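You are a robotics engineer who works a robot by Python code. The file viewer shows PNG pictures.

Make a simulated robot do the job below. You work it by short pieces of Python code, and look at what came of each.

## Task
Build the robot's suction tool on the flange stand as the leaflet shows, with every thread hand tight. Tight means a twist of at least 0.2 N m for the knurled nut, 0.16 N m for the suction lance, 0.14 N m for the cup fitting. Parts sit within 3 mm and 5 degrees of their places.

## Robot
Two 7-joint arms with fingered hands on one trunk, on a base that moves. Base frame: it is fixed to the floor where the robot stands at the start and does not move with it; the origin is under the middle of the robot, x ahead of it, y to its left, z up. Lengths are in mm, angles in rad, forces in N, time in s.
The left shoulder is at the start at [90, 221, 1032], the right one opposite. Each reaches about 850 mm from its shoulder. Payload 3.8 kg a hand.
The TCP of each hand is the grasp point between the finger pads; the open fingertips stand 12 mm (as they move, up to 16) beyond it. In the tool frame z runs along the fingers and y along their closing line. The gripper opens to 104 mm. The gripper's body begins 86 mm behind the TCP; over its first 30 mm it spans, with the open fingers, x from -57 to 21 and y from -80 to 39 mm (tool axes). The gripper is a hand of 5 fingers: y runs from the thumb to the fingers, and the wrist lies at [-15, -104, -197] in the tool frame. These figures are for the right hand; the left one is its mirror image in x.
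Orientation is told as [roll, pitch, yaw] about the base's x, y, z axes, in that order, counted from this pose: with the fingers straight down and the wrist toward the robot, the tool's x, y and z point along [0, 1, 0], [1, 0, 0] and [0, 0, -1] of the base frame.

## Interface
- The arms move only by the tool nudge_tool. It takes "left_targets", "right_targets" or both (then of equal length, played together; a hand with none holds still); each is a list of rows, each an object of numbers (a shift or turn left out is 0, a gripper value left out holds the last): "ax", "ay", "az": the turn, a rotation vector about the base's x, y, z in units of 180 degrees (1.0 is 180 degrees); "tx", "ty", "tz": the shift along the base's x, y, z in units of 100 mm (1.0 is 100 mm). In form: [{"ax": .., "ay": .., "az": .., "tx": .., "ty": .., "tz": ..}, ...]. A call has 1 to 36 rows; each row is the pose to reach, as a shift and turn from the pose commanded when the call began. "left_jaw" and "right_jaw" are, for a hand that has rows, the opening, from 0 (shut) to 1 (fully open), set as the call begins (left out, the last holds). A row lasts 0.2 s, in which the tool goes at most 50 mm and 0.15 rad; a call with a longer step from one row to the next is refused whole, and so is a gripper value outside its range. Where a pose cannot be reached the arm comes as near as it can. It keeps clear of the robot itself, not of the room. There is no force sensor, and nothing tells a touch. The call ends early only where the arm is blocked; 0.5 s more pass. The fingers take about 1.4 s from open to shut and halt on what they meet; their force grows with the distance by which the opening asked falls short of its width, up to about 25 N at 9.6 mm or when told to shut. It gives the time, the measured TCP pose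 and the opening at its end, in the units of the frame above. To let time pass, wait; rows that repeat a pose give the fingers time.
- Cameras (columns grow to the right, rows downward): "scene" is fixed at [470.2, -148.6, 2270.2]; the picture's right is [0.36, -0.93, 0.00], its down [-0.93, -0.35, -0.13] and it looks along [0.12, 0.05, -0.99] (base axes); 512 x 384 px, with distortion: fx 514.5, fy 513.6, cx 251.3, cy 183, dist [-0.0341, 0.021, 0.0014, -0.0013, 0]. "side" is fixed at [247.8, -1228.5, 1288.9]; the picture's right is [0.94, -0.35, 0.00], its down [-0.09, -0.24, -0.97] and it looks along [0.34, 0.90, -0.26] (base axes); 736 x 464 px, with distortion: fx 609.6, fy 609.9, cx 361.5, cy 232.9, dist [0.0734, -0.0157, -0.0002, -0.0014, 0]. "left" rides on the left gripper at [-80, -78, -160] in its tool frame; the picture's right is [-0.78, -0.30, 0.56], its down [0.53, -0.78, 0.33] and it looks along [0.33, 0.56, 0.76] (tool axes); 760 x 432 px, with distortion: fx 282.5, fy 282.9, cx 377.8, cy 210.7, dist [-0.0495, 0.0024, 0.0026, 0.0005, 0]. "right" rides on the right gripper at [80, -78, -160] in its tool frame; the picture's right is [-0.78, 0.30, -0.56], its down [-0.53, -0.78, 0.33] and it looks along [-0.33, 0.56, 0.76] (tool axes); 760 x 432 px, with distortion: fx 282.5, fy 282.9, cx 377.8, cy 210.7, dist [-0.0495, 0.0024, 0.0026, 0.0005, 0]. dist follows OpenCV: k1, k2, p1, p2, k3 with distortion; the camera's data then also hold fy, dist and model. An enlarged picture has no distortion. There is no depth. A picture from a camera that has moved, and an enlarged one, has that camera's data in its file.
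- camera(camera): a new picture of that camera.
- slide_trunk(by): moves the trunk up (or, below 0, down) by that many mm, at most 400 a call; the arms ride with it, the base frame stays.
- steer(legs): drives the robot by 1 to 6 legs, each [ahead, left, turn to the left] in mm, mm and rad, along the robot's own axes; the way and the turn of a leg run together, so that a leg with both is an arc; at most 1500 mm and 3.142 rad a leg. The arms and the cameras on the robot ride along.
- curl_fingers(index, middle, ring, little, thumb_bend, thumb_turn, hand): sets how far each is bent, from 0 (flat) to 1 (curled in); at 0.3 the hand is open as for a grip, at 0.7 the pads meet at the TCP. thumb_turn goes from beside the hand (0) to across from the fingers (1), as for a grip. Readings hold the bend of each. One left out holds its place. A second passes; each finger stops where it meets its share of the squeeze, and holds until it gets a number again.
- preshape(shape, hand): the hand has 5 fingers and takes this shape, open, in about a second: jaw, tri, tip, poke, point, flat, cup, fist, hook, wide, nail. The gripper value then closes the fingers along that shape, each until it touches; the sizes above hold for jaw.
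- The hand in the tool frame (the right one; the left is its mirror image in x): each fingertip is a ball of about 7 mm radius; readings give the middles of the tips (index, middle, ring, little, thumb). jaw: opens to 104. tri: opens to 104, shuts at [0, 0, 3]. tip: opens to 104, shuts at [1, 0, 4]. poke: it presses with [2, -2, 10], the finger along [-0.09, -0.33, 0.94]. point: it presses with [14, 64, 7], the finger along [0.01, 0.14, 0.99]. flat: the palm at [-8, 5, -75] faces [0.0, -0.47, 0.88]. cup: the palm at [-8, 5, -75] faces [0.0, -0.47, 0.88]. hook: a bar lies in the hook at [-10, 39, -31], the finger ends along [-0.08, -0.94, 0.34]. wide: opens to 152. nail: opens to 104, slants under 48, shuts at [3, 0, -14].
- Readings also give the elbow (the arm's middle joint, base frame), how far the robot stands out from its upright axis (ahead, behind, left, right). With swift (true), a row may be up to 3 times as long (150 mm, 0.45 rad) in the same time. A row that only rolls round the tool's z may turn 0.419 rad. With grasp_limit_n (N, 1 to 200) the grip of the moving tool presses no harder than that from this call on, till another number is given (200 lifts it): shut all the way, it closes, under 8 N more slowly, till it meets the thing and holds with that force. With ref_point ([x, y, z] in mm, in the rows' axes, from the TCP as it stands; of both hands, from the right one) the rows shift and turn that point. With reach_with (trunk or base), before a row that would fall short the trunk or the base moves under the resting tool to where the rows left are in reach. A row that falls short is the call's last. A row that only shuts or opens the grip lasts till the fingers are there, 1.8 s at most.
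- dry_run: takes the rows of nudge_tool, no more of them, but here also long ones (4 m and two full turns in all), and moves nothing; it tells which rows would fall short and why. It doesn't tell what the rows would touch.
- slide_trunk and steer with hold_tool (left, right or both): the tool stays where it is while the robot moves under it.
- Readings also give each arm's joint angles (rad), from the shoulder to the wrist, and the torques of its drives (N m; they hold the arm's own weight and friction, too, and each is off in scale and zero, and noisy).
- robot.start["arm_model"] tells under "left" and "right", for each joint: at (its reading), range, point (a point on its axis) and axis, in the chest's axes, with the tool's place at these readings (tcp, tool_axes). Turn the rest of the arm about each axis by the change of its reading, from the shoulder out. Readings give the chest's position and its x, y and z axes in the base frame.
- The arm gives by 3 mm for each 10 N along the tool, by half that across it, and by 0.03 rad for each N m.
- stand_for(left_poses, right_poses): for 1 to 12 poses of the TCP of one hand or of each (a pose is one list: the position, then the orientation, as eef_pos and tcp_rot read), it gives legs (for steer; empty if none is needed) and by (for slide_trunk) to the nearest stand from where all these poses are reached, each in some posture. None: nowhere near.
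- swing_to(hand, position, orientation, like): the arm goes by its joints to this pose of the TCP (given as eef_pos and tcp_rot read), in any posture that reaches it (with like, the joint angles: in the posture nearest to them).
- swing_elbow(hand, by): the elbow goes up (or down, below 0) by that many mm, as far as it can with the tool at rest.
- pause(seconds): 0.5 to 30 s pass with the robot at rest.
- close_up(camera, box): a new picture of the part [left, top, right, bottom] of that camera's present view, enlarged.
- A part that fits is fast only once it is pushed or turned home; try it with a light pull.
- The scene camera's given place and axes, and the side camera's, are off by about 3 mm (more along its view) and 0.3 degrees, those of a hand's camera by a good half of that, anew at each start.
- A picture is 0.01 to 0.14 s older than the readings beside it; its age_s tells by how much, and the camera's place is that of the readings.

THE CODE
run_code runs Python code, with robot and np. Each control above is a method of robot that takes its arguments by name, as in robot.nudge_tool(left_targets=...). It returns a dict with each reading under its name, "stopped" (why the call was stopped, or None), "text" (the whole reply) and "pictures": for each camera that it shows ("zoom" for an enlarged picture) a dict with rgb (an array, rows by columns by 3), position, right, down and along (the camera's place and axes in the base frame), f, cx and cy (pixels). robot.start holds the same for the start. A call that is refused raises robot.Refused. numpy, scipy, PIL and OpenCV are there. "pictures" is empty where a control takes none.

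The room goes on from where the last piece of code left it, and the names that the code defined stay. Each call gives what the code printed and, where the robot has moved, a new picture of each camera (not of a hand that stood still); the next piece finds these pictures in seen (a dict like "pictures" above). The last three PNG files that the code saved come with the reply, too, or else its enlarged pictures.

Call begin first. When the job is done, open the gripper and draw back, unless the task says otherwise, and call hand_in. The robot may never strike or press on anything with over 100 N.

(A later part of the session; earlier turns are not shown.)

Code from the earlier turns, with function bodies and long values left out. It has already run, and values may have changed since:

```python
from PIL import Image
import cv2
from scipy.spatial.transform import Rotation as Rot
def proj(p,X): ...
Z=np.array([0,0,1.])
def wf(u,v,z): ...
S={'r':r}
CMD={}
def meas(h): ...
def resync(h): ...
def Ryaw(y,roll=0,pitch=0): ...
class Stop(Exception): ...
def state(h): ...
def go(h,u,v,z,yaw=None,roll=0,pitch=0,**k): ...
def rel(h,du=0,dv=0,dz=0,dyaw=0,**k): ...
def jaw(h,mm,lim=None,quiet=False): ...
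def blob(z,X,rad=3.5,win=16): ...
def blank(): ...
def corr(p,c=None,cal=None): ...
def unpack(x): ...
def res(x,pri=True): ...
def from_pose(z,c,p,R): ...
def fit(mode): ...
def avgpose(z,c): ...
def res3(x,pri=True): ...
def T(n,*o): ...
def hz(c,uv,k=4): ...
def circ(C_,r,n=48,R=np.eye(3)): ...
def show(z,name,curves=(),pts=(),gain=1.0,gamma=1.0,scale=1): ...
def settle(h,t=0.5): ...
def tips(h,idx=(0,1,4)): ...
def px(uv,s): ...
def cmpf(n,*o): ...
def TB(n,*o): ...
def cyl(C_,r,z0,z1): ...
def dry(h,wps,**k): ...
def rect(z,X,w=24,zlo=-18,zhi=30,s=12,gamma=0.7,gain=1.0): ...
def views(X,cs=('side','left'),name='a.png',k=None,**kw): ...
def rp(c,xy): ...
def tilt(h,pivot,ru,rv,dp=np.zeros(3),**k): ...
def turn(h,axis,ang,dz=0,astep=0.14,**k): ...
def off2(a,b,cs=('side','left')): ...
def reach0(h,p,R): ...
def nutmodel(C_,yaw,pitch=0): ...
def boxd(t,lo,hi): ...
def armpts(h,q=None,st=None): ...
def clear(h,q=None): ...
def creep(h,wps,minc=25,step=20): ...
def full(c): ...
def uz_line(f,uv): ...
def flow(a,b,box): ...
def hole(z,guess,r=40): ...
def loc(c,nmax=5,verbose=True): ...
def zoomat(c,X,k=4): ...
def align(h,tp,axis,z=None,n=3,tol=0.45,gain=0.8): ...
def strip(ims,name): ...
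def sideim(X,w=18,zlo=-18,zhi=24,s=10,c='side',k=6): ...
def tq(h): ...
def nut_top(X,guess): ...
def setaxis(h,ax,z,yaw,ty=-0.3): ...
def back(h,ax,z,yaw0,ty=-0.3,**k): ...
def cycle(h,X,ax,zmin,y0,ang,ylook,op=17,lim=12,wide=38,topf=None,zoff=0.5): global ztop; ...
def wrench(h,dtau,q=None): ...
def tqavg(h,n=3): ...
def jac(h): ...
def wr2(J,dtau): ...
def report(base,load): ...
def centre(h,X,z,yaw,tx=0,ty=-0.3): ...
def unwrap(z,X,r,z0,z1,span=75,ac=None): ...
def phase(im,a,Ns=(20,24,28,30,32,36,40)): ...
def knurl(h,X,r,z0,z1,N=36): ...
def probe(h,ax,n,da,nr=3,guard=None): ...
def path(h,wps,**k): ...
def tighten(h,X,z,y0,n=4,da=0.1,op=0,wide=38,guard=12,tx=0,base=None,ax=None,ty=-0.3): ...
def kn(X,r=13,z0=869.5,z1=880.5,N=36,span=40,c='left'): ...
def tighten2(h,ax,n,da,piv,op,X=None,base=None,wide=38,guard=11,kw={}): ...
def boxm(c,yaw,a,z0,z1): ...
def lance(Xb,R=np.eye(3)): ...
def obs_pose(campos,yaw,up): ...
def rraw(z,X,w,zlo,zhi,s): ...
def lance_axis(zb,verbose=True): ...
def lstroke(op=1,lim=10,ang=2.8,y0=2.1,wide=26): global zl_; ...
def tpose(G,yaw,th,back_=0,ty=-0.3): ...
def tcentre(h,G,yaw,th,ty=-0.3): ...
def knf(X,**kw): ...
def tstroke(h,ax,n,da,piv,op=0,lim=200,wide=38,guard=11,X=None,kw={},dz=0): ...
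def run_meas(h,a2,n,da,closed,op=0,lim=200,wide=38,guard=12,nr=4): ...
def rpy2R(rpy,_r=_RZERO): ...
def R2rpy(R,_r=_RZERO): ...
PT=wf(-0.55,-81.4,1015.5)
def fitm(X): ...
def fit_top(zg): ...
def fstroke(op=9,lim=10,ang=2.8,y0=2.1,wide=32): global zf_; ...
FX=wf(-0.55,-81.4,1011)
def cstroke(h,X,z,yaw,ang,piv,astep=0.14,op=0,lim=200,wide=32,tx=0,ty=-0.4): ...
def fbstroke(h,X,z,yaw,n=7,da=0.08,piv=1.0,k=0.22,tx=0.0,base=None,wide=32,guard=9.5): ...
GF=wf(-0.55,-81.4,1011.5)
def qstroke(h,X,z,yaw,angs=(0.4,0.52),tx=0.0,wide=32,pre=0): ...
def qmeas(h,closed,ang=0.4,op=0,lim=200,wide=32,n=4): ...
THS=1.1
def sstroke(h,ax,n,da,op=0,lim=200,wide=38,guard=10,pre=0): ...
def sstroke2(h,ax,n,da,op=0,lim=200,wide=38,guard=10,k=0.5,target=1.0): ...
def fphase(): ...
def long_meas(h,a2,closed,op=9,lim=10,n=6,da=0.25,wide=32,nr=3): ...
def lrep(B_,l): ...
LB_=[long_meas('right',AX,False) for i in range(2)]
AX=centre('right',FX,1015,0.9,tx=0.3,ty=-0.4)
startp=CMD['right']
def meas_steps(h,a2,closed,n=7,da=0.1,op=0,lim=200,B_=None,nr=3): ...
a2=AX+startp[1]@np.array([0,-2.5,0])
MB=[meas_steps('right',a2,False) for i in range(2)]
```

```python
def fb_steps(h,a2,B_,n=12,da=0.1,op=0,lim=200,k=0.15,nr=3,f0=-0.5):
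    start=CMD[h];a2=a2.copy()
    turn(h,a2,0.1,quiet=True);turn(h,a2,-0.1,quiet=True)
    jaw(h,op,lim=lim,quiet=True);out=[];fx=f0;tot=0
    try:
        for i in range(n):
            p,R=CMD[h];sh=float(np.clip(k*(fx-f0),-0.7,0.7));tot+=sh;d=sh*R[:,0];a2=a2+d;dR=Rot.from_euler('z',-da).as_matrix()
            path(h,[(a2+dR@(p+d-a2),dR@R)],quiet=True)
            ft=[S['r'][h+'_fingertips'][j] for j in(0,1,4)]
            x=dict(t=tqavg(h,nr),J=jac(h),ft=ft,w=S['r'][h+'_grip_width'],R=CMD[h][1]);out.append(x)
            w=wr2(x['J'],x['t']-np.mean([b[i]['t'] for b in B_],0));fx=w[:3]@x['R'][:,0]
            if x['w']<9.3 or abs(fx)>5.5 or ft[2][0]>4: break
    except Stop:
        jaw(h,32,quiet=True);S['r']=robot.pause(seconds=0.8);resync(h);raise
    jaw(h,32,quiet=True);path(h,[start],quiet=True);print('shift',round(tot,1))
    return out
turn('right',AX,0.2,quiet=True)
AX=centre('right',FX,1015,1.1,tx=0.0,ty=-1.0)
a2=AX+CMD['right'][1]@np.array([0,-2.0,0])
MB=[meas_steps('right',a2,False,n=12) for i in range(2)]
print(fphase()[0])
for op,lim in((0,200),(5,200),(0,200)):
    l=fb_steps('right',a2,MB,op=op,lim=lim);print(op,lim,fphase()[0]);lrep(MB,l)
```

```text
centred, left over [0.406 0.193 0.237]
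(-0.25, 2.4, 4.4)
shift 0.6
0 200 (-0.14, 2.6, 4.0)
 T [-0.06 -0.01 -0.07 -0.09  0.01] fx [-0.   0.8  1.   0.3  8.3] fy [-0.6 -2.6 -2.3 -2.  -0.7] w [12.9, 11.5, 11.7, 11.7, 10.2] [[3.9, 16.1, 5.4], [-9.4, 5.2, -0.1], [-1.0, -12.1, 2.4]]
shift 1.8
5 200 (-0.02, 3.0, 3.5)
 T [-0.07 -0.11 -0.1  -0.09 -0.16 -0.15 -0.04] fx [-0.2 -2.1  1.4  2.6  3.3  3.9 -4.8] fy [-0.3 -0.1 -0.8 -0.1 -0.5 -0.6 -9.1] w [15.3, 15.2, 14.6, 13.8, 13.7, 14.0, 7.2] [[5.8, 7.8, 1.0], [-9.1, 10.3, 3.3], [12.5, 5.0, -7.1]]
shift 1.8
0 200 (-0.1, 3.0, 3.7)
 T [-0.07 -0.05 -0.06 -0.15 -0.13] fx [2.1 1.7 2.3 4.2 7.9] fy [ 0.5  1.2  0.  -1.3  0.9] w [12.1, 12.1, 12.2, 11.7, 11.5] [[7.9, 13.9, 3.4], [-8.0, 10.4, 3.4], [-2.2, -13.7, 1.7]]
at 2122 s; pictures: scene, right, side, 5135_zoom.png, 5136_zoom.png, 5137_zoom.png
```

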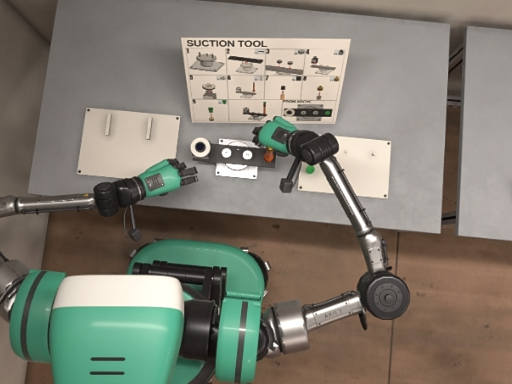

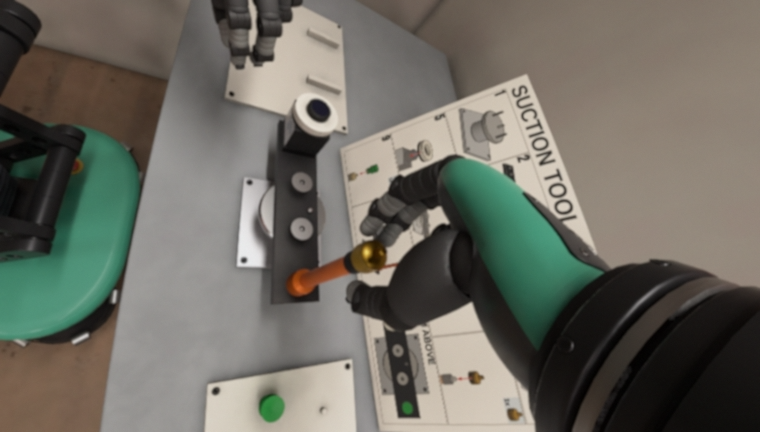

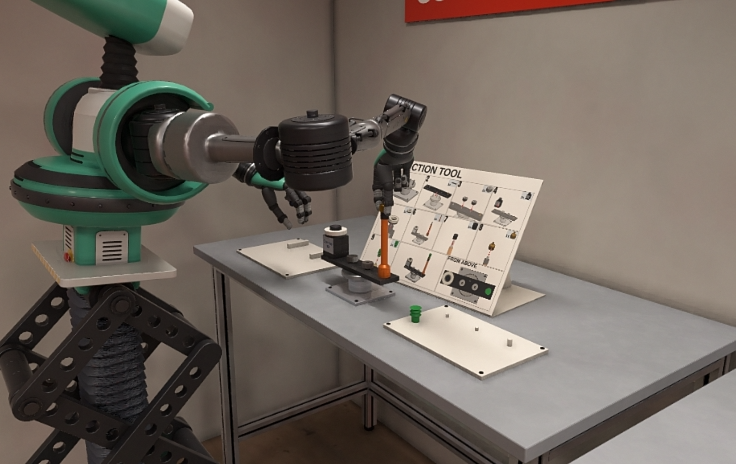

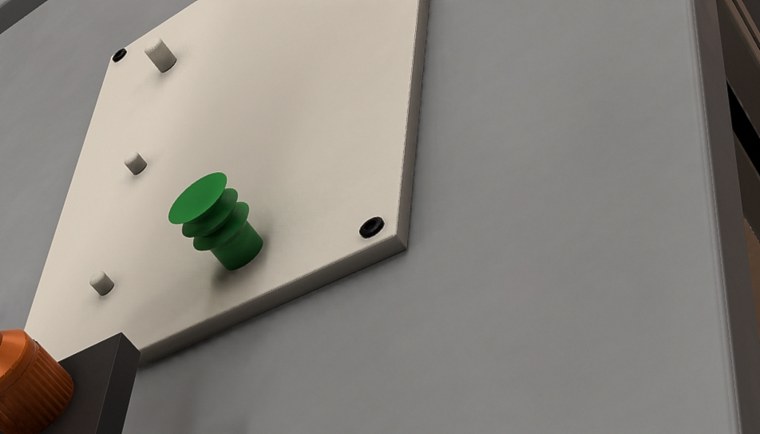

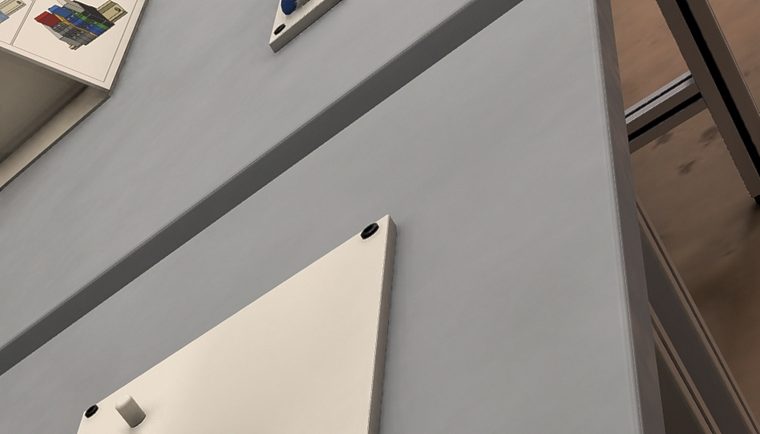

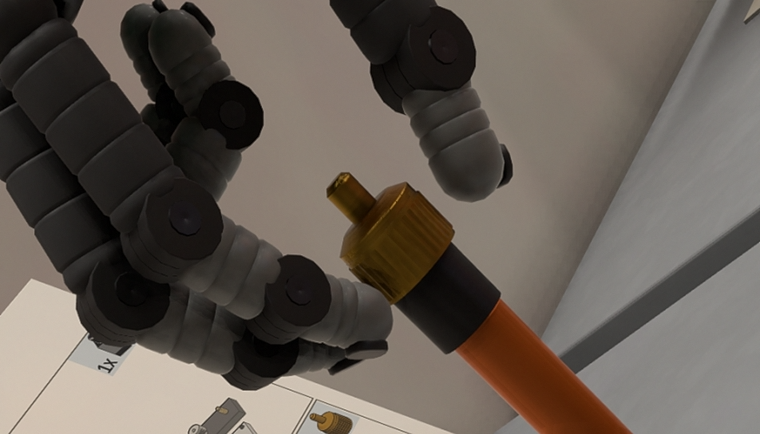

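```python
rel('right',dz=45,step=15,quiet=True)
path('right',[(wf(10,-150,1062),Ryaw(0.6))],step=20,quiet=True)
S['r']=robot.preshape(shape='tip',hand='right');jaw('right',40)
print(S['r']['right_bend'])
path('right',[tpose(GF+35*Z,0.6,0.6,70),tpose(GF,0.7,THS,50)],step=20,hold=1)
ims=[]
for kw in (dict(middle=0.86),dict(index=0.62,thumb_bend=0.62),dict(index=0.7,thumb_bend=0.7)):
    S['r']=robot.curl_fingers(hand='right',**kw);print(kw,S['r']['right_bend'],S['r']['right_fingertips'],S['r']['right_grip_width'])
    p_,R_=meas('right');z=zoomat('scene',p_,6);ims.append(cv2.resize(z['rgb'][60:330,120:420],None,fx=1.5,fy=1.5,interpolation=cv2.INTER_CUBIC))
Image.fromarray(np.hstack(ims)).save('a.png')
```

```text
right uvz [  11.925 -151.047 1064.3  ] yaw 0.603 err uvz [ 1.925 -1.047  2.3  ] rot(mrad) [-1.  2.  3.] w 39.7 [[0.0, 25.9, 4.4], [-8.7, -4.0, -47.4], [-24.7, -6.7, -54.7], [-36.6, -8.1, -62.2], [0.3, -27.9, 3.3]]
[0.55, 0.93, 0.95, 0.96, 0.54, 1.0]
right uvz [  35.899 -122.266 1013.2  ] yaw 0.702 err uvz [ 2.171  0.296 -0.114] rot(mrad) [1. 1. 2.] w 40.0
{'middle': 0.86} [0.55, 0.88, 0.95, 0.96, 0.54, 1.0] [[-0.5, 26.0, 4.6], [-8.6, -13.0, -36.0], [-25.5, -7.3, -56.0], [-36.6, -8.1, -62.2], [0.3, -27.9, 3.3]] 39.6
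{'index': 0.62, 'thumb_bend': 0.62} [0.62, 0.86, 0.95, 0.96, 0.6, 1.0] [[5.3, 17.3, 4.2], [-9.5, -14.4, -29.6], [-25.5, -7.3, -56.0], [-36.6, -8.1, -62.2], [1.2, -18.3, 2.9]] 20.9
{'index': 0.7, 'thumb_bend': 0.7} [0.69, 0.86, 0.95, 0.96, 0.68, 1.0] [[6.2, 6.5, 5.4], [-8.3, -13.3, -30.7], [-25.5, -7.3, -56.0], [-36.6, -8.1, -62.2], [3.2, -11.4, 3.3]] 3.3
at 2133 s; pictures: scene, right, side, a.png
```

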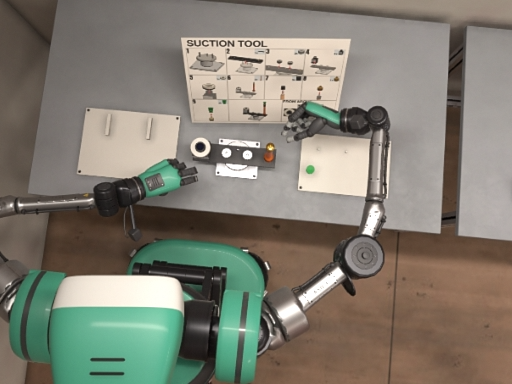

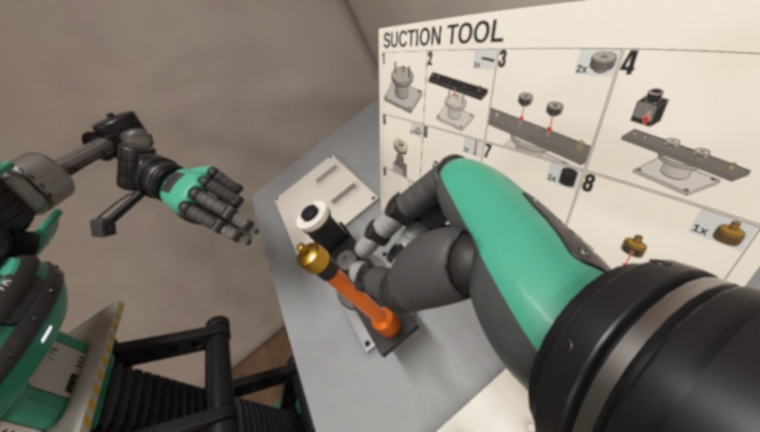

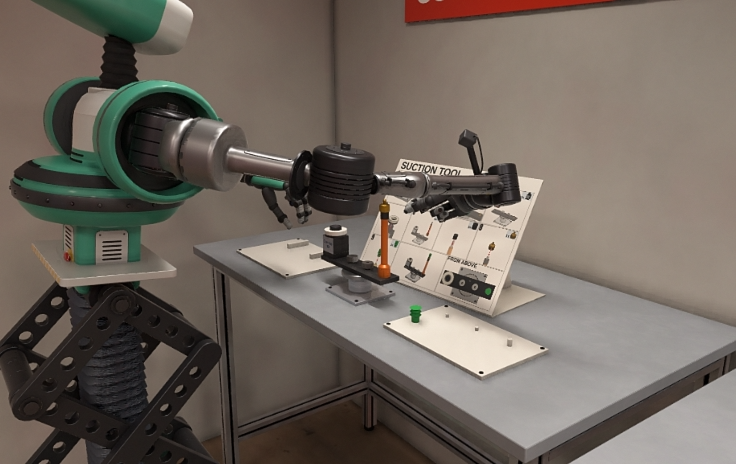

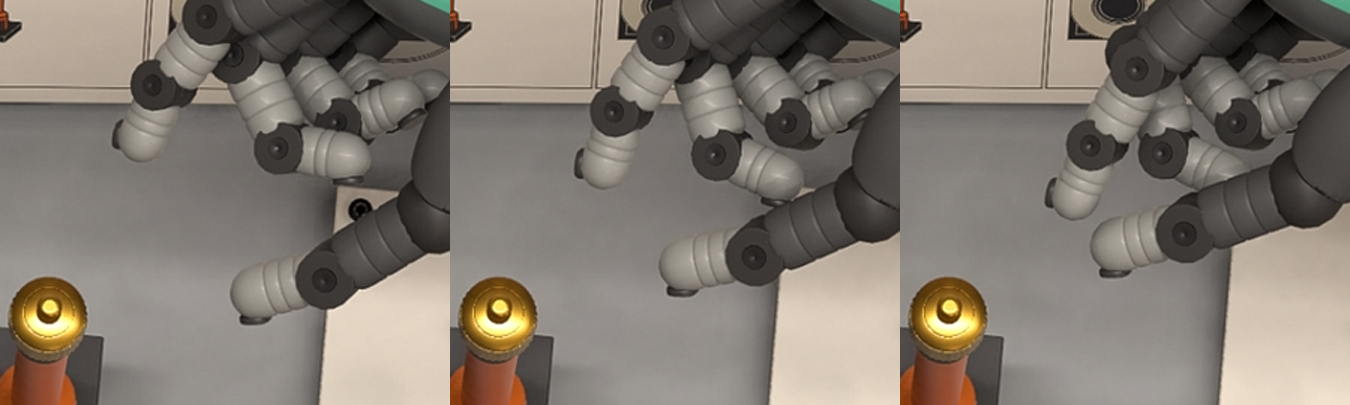

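```python
S['r']=robot.curl_fingers(hand='right',index=0.52,thumb_bend=0.52)
def gpose(G,yaw,th,g,back_=0):
    R=Ryaw(yaw)@Rot.from_euler('y',th).as_matrix()
    return np.array(G)-R@np.array(g)-back_*(Ryaw(yaw)@np.array([1,0,0])),R
gp=(2,0,-1.5)
path('right',[gpose(GF,0.85,THS,gp,25)],step=10,hold=1)
hp=loc('right');d=CMD['right'][0]-hp[0]
path('right',[gpose(GF+d,0.85,THS,gp,0)],step=6,hold=1)
def topview(name=None):
    z=zoomat('scene',FX,6);u0=np.round(proj(z,FX)).astype(int);im=cv2.resize(z['rgb'][u0[1]-100:u0[1]+80,u0[0]-80:u0[0]+120],None,fx=2.2,fy=2.2,interpolation=cv2.INTER_CUBIC)
    if name: Image.fromarray(im).save(name)
    return im
hp=loc('right');print(hp[1].T@(GF-hp[0]),S['r']['right_fingertips'])
topview('a.png')
z=zoomat('left',FX+5*Z,4);show(z,'b.png',scale=1.5,gamma=0.7)
```

```text
right uvz [  18.836  -98.294 1010.4  ] yaw 0.855 err uvz [ 0.927 -0.678  1.363] rot(mrad) [ 1. -2.  5.] w 46.8
loc right ['sNR'] rms 0.0 tcp [  18.898  -97.661 1010.587] vs cmd [ 0.989 -0.045  1.55 ]
right uvz [  -2.069  -80.008 1007.5  ] yaw 0.852 err uvz [-0.207  1.064  0.013] rot(mrad) [ 1. -1.  2.] w 46.8
loc right ['lNR'] rms 0.01 tcp [  -1.815  -79.87  1007.613] vs cmd [0.047 1.202 0.126]
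[ 2.58  -0.315 -3.506] [[6.3, 30.4, 4.7], [-9.3, -13.3, -30.2], [-25.5, -7.3, -56.0], [-36.6, -8.1, -62.2], [-0.4, -31.8, 3.3]]
at 2136 s; pictures: scene, right, side, a.png, b.png
```

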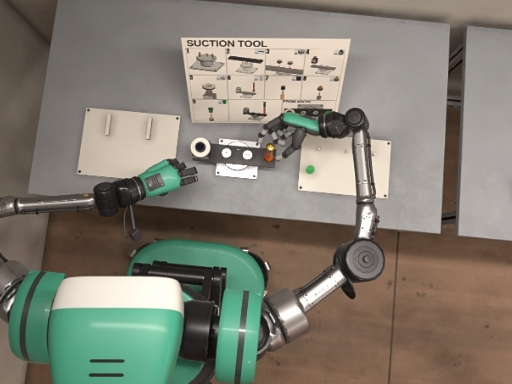

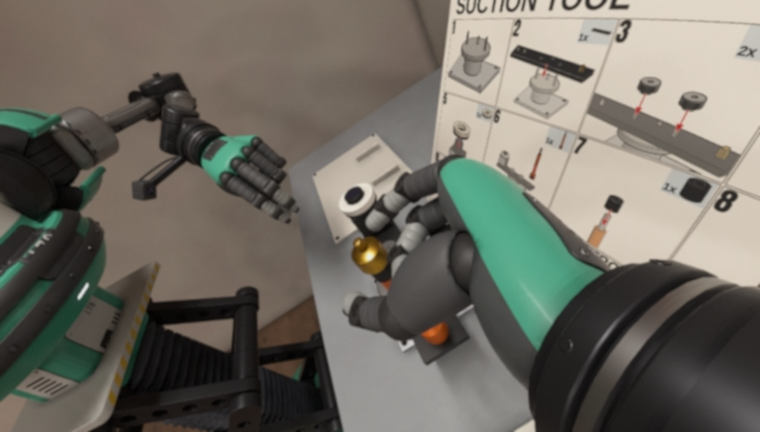

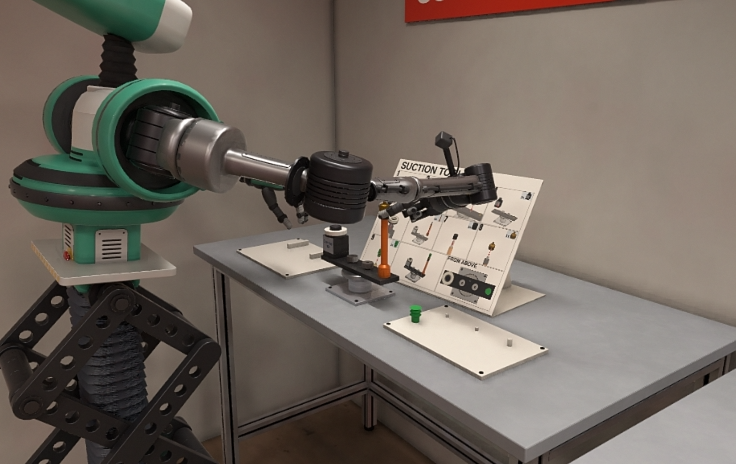

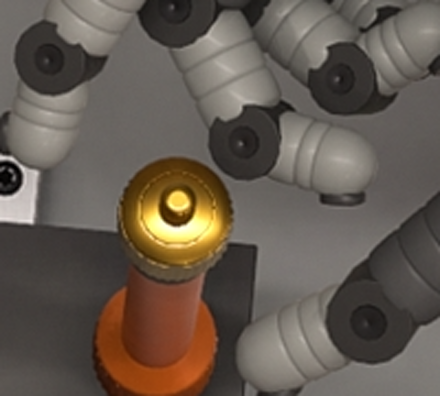

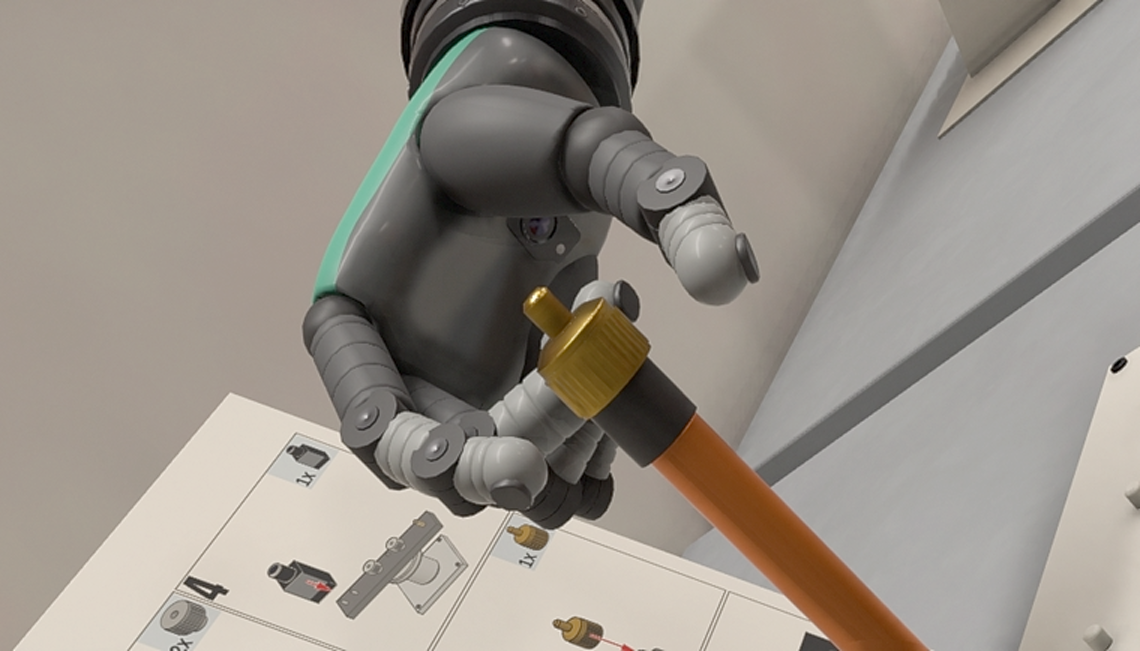

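```python
print(fphase()[0]);e0=meas('right')[0]-CMD['right'][0];AXS=GF+(CMD['right'][0]-hp[0])*[1,1,0];tq0=tqavg('right');J=jac('right')
S['r']=robot.curl_fingers(hand='right',index=0.75,thumb_bend=0.75)
S['r']=robot.pause(seconds=0.6)
print(S['r']['right_bend'],S['r']['right_fingertips'],S['r']['right_grip_width'],(meas('right')[0]-CMD['right'][0]-e0).round(1),wr2(J,tqavg('right')-tq0).round(1))
print(fphase()[0])
topview('a.png')
z=zoomat('left',FX+5*Z,4);show(z,'b.png',scale=1.5,gamma=0.7)
```

```text
(-0.08, 4.8, 2.8)
[0.63, 0.86, 0.95, 0.96, 0.69, 1.0] [[7.6, 16.9, 3.1], [-8.8, -13.1, -28.5], [-25.5, -7.3, -56.0], [-36.6, -8.1, -62.2], [2.6, -12.4, 4.0]] 13.8 [-0.6 -3.2  1. ] [ 3.7  4.9  0.5  0.  -0.   0. ]
(-0.37, 3.4, 4.4)
at 2139 s; pictures: scene, right, side, a.png, b.png
```

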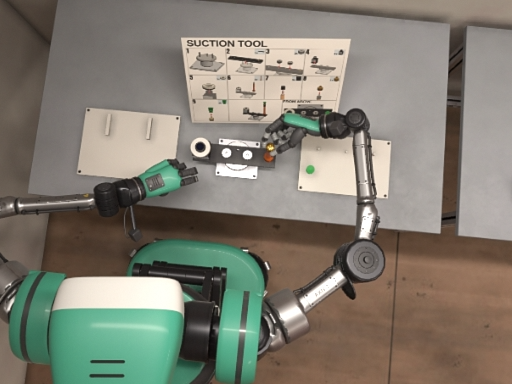

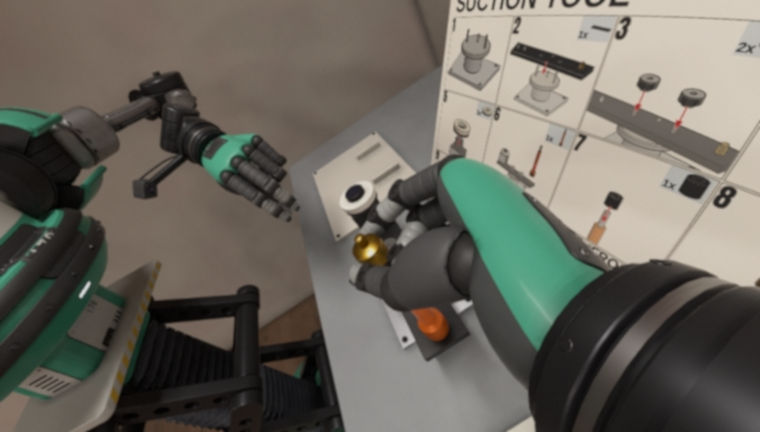

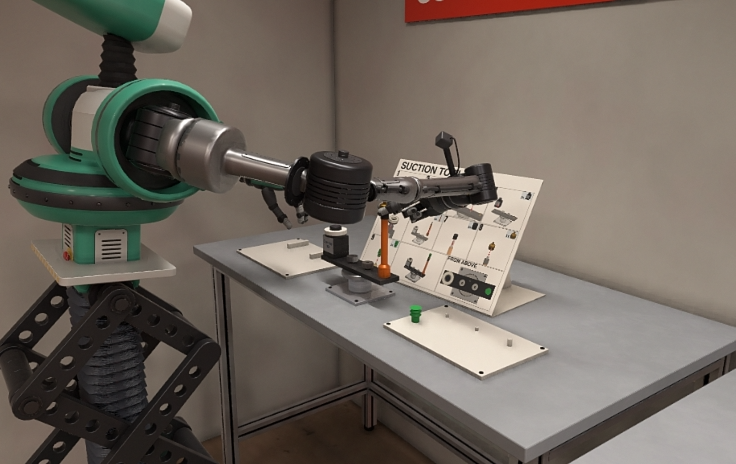

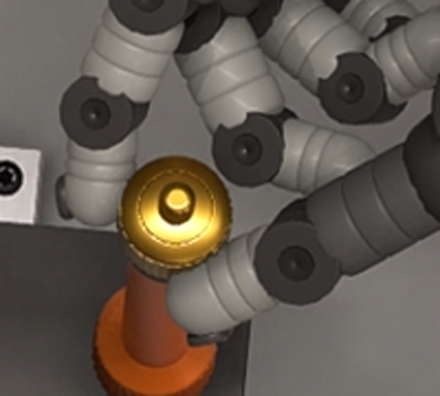

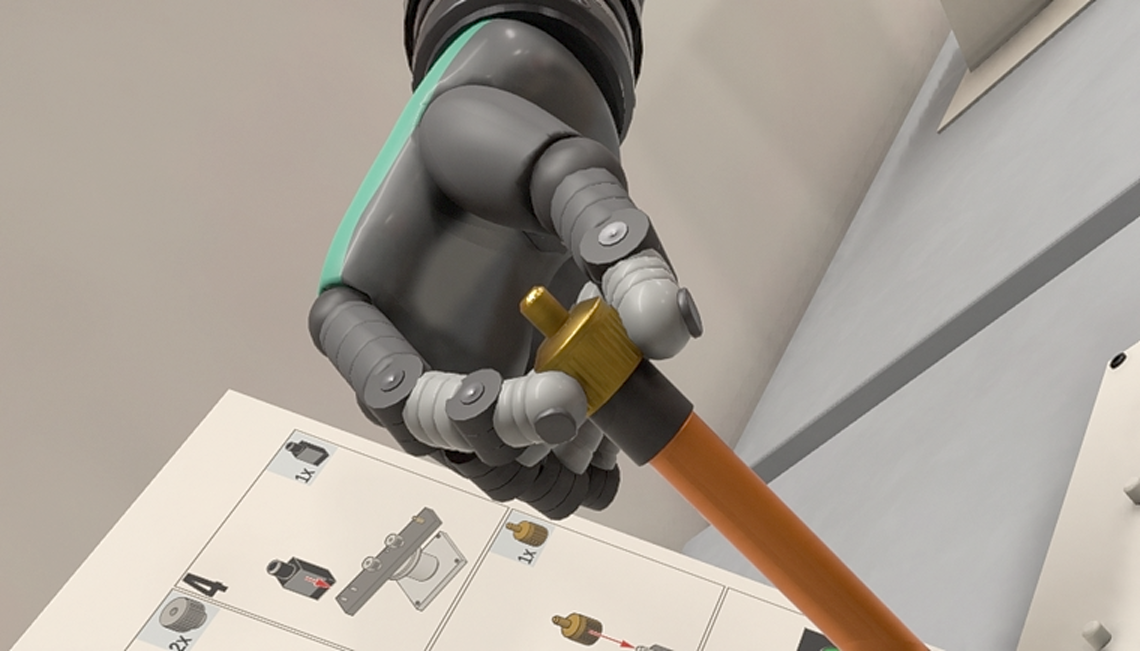

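```python
start3=CMD['right'];a2=AXS.copy();tops=[];ims=[]
e=meas('right')[0]-CMD['right'][0]-e0
for i in range(7):
    p_,R_=CMD['right'];d=np.clip(0.4*e,-1.2,1.2)*[1,1,0];dR=Rot.from_euler('z',-0.08).as_matrix()
    path('right',[(a2+dR@(p_+d-a2),dR@R_)],quiet=True)
    e=meas('right')[0]-CMD['right'][0]-e0
    ph,im=fphase();ims.append(im);tops.append(topview())
    print(i,ph,[S['r']['right_fingertips'][j] for j in(0,1,4)],S['r']['right_grip_width'],e.round(1),tq('right')[4:])
    if np.linalg.norm(e)>6.5 or S['r']['right_grip_width']<8: break
while len(tops)%4: tops.append(tops[0]*0)
Image.fromarray(np.vstack([np.hstack(tops[k:k+4]) for k in range(0,len(tops),4)])).resize((1320,297*len(tops)//4)).save('b.png')
im=np.vstack([np.clip((a-a.mean())*3+128,0,255) for a in np.array(ims,float)]).astype(np.uint8);Image.fromarray(im).save('a.png')
```

```text
0 (-0.37, 4.1, 3.8) [[7.6, 16.9, 3.1], [-8.7, -12.0, -29.1], [2.2, -11.4, 4.3]] 13.6 [-0.7 -2.7  0. ] [1.57 0.93 0.04]
1 (-0.35, 4.2, 3.3) [[8.2, 18.1, 2.6], [-8.7, -12.0, -29.1], [2.1, -9.6, 4.2]] 13.4 [-1.5 -1.9 -0.4] [ 1.53  0.89 -0.01]
2 (-0.24, 4.3, 3.6) [[8.2, 18.1, 2.6], [-8.7, -12.0, -29.1], [2.0, -9.2, 3.7]] 12.0 [-1.9 -0.8  0.2] [ 1.23  0.79 -0.04]
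3 (-0.22, 4.6, 3.5) [[8.2, 18.1, 2.6], [-8.7, -12.0, -29.1], [1.8, -8.1, 3.5]] 10.6 [-2.7  0.1  0.3] [ 1.16  0.82 -0.03]
4 (-0.31, 4.1, 3.9) [[8.2, 18.1, 2.6], [-8.7, -12.0, -29.1], [2.7, -6.7, 2.7]] 9.6 [-1.9  0.7 -0.7] [ 0.88  1.17 -0.01]
5 (-0.22, 7.2, 2.4) [[8.2, 18.1, 2.6], [-10.1, -13.2, -30.4], [2.3, -6.2, 3.4]] 8.7 [-2.8  0.2  1.1] [ 0.86  1.14 -0.01]
6 (-0.23, 9.6, 3.4) [[8.2, 18.1, 2.6], [-9.1, -12.4, -30.0], [1.8, -4.9, 3.8]] 8.1 [-1.8  0.6 -0.3] [ 0.96  1.1  -0.05]
at 2143 s; pictures: scene, right, side, b.png, a.png
```

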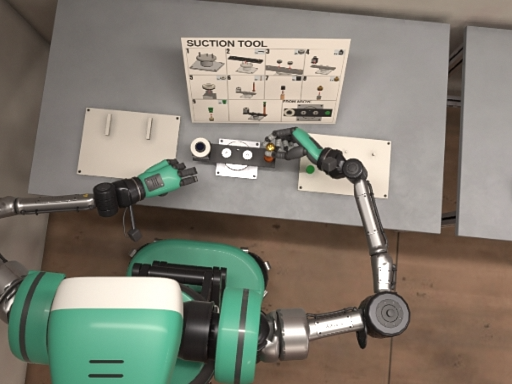

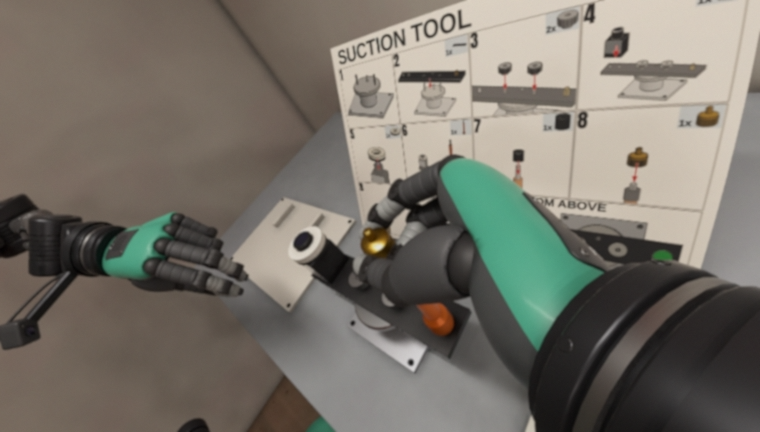

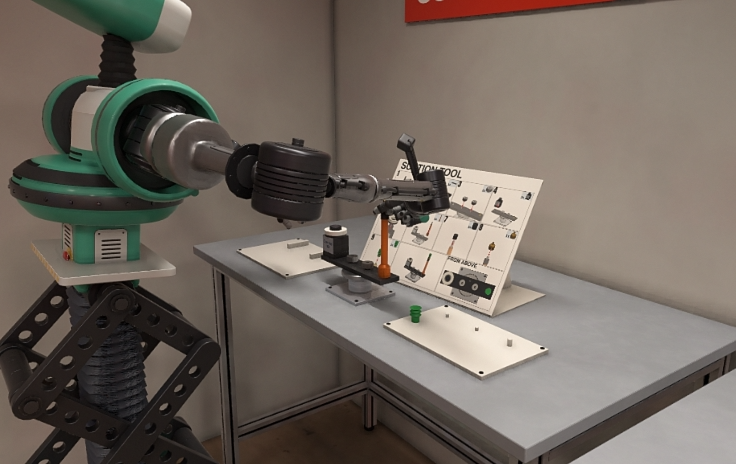

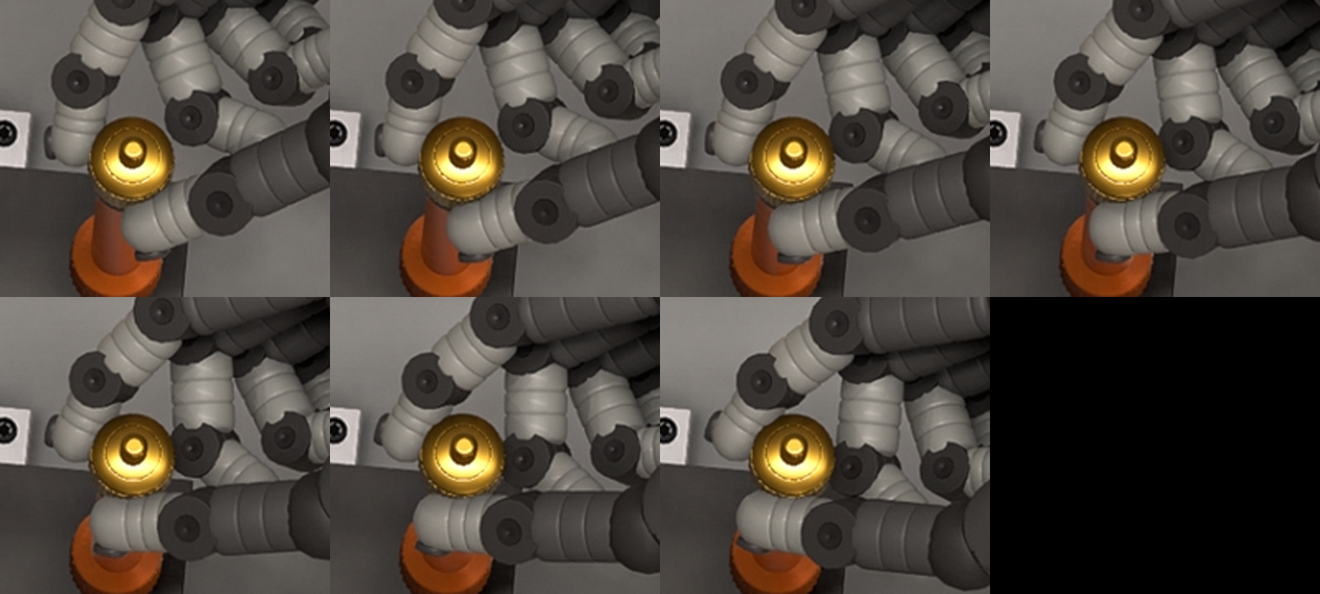

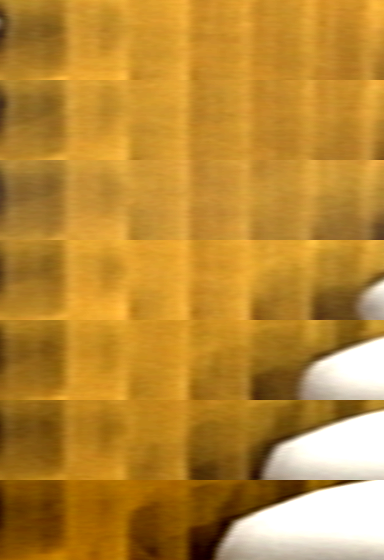

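```python
hp=loc('right',verbose=False);gnow=hp[1].T@(GF-hp[0]);print('knurl in tool',gnow)
S['r']=robot.curl_fingers(hand='right',index=0.54,thumb_bend=0.56)
turn('right',a2,0.56,quiet=True)
hp=loc('right',verbose=False);print('knurl in tool',hp[1].T@(GF-hp[0]),state('right'))
e0=meas('right')[0]-CMD['right'][0];tq0=tqavg('right');J=jac('right');print(fphase()[0])
tops=[topview()];ims=[]
for kw in (dict(index=0.9,thumb_bend=0.9),dict(middle=0.82),dict(index=0.9,thumb_bend=0.9)):
    S['r']=robot.curl_fingers(hand='right',**kw);S['r']=robot.pause(seconds=0.5)
    print(kw,S['r']['right_bend'],[S['r']['right_fingertips'][j] for j in(0,1,4)],(meas('right')[0]-CMD['right'][0]-e0).round(1),wr2(J,tqavg('right')-tq0).round(1));tops.append(topview())
Image.fromarray(np.hstack(tops)).resize((1320,297)).save('b.png')
```

```text
knurl in tool [ 0.727  7.437 -7.342]
knurl in tool [ 0.936  4.814 -4.467] right uvz [  -7.645  -84.077 1007.3  ] yaw 0.857 err uvz [-0.29   0.032 -0.187] rot(mrad) [ 4. -0.  7.] w 39.9
(-0.19, 4.3, 2.9)
{'index': 0.9, 'thumb_bend': 0.9} [0.63, 0.86, 0.95, 0.96, 0.66, 1.0] [[9.9, 18.4, 2.2], [-10.3, -13.6, -31.0], [3.6, -3.2, -1.6]] [-6.1 -2.8 -1. ] [10.9  5.2  4.7  0.  -0.   0. ]
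{'middle': 0.82} [0.61, 0.85, 0.95, 0.96, 0.66, 1.0] [[10.1, 19.8, 2.9], [-10.3, -13.1, -26.7], [3.8, -2.1, -1.9]] [-3.3 -4.5 -1.4] [ 9.7  7.8  4.9  0.  -0.  -0. ]
{'index': 0.9, 'thumb_bend': 0.9} [0.56, 0.82, 0.95, 0.96, 0.7, 1.0] [[5.0, 21.6, 7.7], [-7.2, -13.1, -20.6], [4.5, -6.0, 3.9]] [ 1.  -2.   1.8] [ 0.1  5.1 -1.4  0.   0.   0. ]
at 2153 s; pictures: scene, right, side, b.png
```

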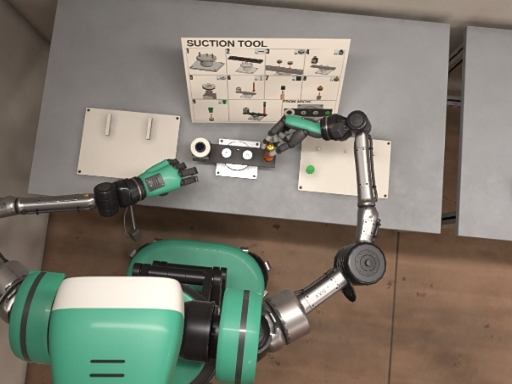

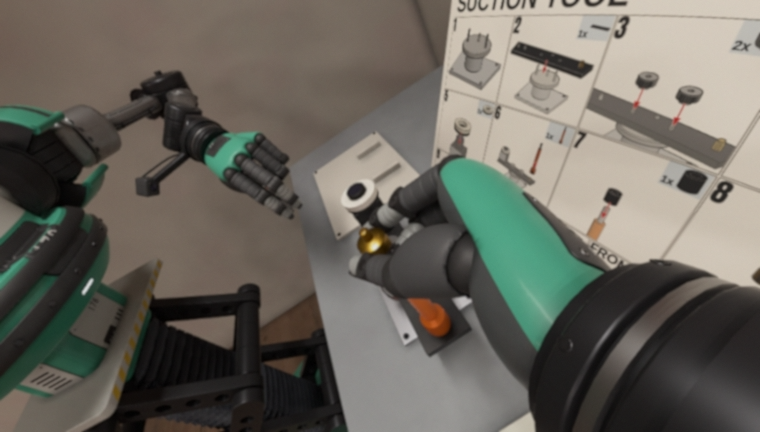

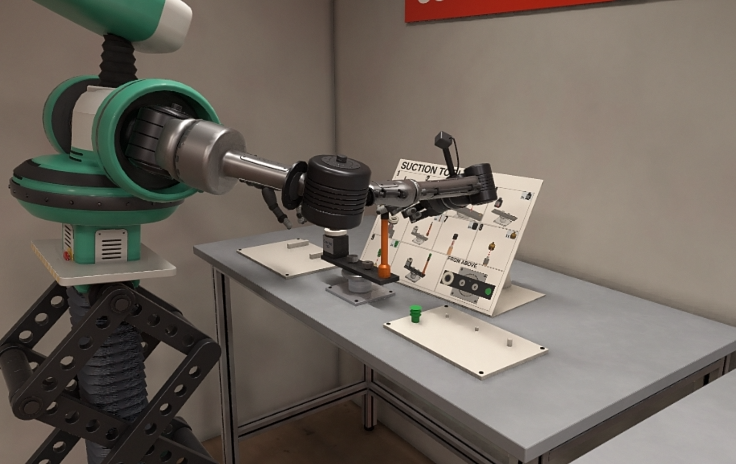

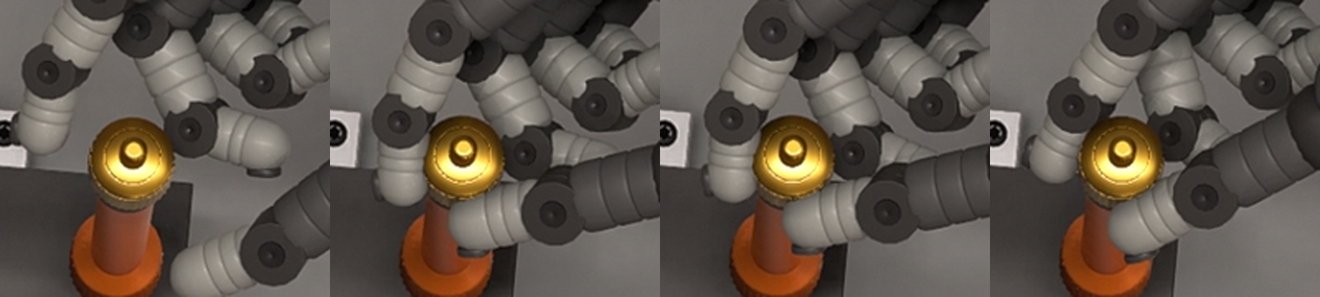

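```python
def twist3(n=7,da=0.08):
    tops=[];ims=[];hp=loc('right',verbose=False);e=meas('right')[0]-CMD['right'][0]-e0
    a2=GF+(CMD['right'][0]+e-hp[0])*[1,1,0]
    for i in range(n):
        p_,R_=CMD['right'];d=np.clip(0.4*e,-1.2,1.2)*[1,1,0];dR=Rot.from_euler('z',-da).as_matrix()
        path('right',[(a2+dR@(p_+d-a2),dR@R_)],quiet=True)
        e=meas('right')[0]-CMD['right'][0]-e0
        ph,im=fphase();ims.append(im);tops.append(topview())
        print(i,ph,[S['r']['right_fingertips'][j] for j in(0,1,4)],S['r']['right_grip_width'],e.round(1),tq('right')[4:])
        if np.linalg.norm(e)>6.5: break
    while len(tops)%4: tops.append(tops[0]*0)
    Image.fromarray(np.vstack([np.hstack(tops[k:k+4]) for k in range(0,len(tops),4)])).resize((1320,297*len(tops)//4)).save('b.png')
    im=np.vstack([np.clip((a-np.median(a))*3+128,0,255) for a in np.array(ims,float)]).astype(np.uint8);Image.fromarray(im).save('a.png')
    return a2,(i+1)*da
print(fphase()[0])
a2,angd=twist3()
```

```text
(-0.62, 3.4, 3.0)
0 (-0.59, 6.0, 3.1) [[5.0, 21.6, 7.7], [-8.1, -12.4, -20.2], [4.5, -6.0, 3.9]] 12.9 [ 0.8 -1.5  1.7] [1.15 0.75 0.03]
1 (-0.57, 3.6, 3.5) [[5.0, 21.6, 7.7], [-8.1, -12.4, -20.2], [4.0, -7.2, 4.1]] 12.9 [ 0.5 -1.1  1.7] [1.2  0.42 0.04]
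2 (-0.58, 4.6, 3.0) [[5.0, 21.6, 7.7], [-9.1, -11.8, -21.0], [4.0, -7.5, 5.3]] 13.0 [ 1.3 -0.3  0.3] [ 1.05  0.56 -0.06]
3 (-0.55, 6.8, 2.8) [[2.8, 21.7, 6.2], [-10.7, -12.3, -22.3], [2.1, -7.0, 5.4]] 13.8 [ 0.4 -0.   1.1] [ 0.88  0.55 -0.03]
4 (-0.51, 5.7, 2.5) [[2.8, 21.7, 6.2], [-10.3, -12.7, -22.2], [3.5, -7.1, 5.4]] 13.5 [-1.5 -0.6  0.8] [ 0.5   0.72 -0.08]
5 (-0.41, 9.4, 2.4) [[0.0, 21.5, 7.1], [-8.3, -11.0, -18.6], [2.8, -7.9, 5.0]] 15.3 [-0.2 -1.2  0.9] [ 0.66  0.12 -0.02]
6 (-0.45, 8.8, 2.2) [[0.0, 21.5, 7.1], [-8.3, -11.0, -18.6], [2.8, -7.9, 5.0]] 15.2 [ 0.2 -0.6  0.9] [ 0.79  0.11 -0.1 ]
at 2158 s; pictures: scene, right, side, b.png, a.png
```

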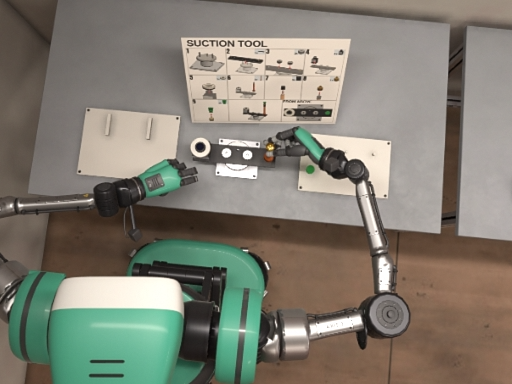

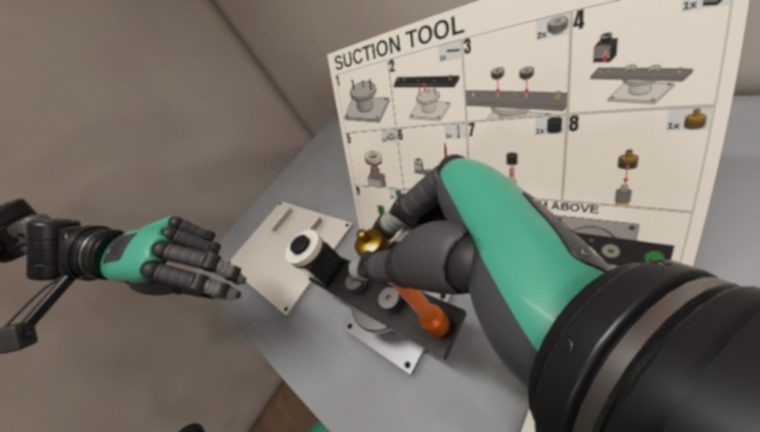

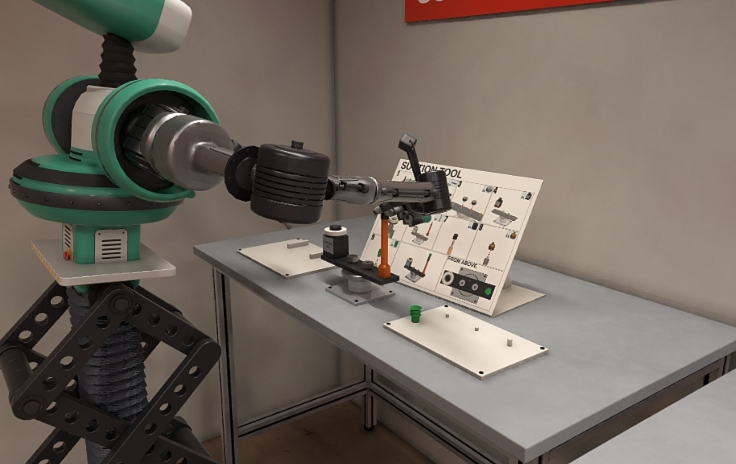

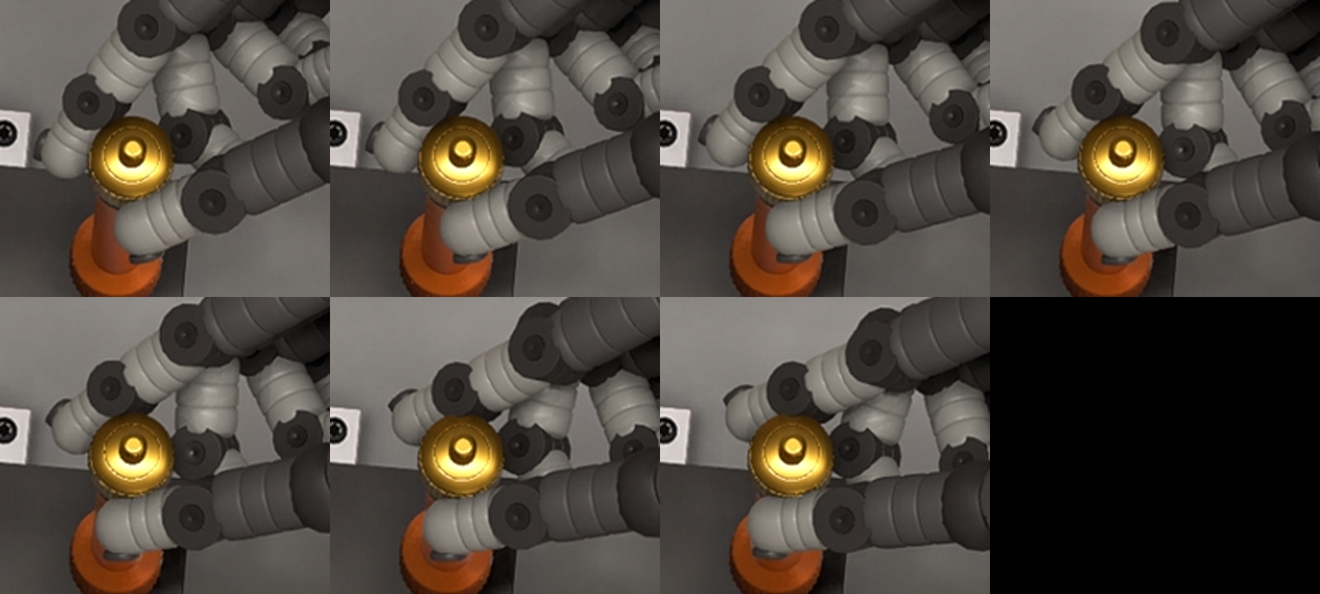

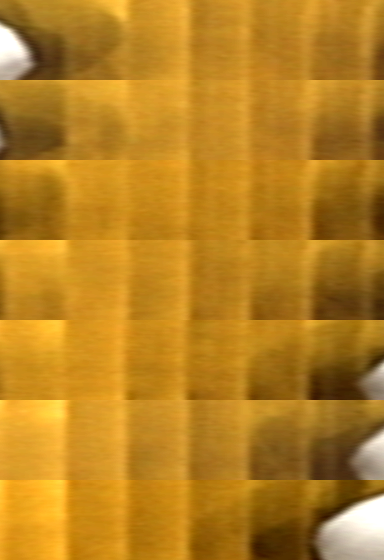

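```python
import inspect
state('r') if 'r' in S else None
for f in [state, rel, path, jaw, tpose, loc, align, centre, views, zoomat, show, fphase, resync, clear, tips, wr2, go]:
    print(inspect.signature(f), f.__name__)
print(GF, FX, PT, THS)
print(S.keys(), CMD.keys())
```

```text
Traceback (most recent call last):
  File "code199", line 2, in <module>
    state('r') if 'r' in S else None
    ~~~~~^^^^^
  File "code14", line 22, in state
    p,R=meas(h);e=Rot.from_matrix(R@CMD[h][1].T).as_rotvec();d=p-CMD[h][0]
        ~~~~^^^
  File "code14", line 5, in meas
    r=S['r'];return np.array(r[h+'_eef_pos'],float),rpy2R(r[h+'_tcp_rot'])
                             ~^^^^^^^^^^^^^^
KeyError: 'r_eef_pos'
at 2158 s; pictures: none, as the robot has not moved
```

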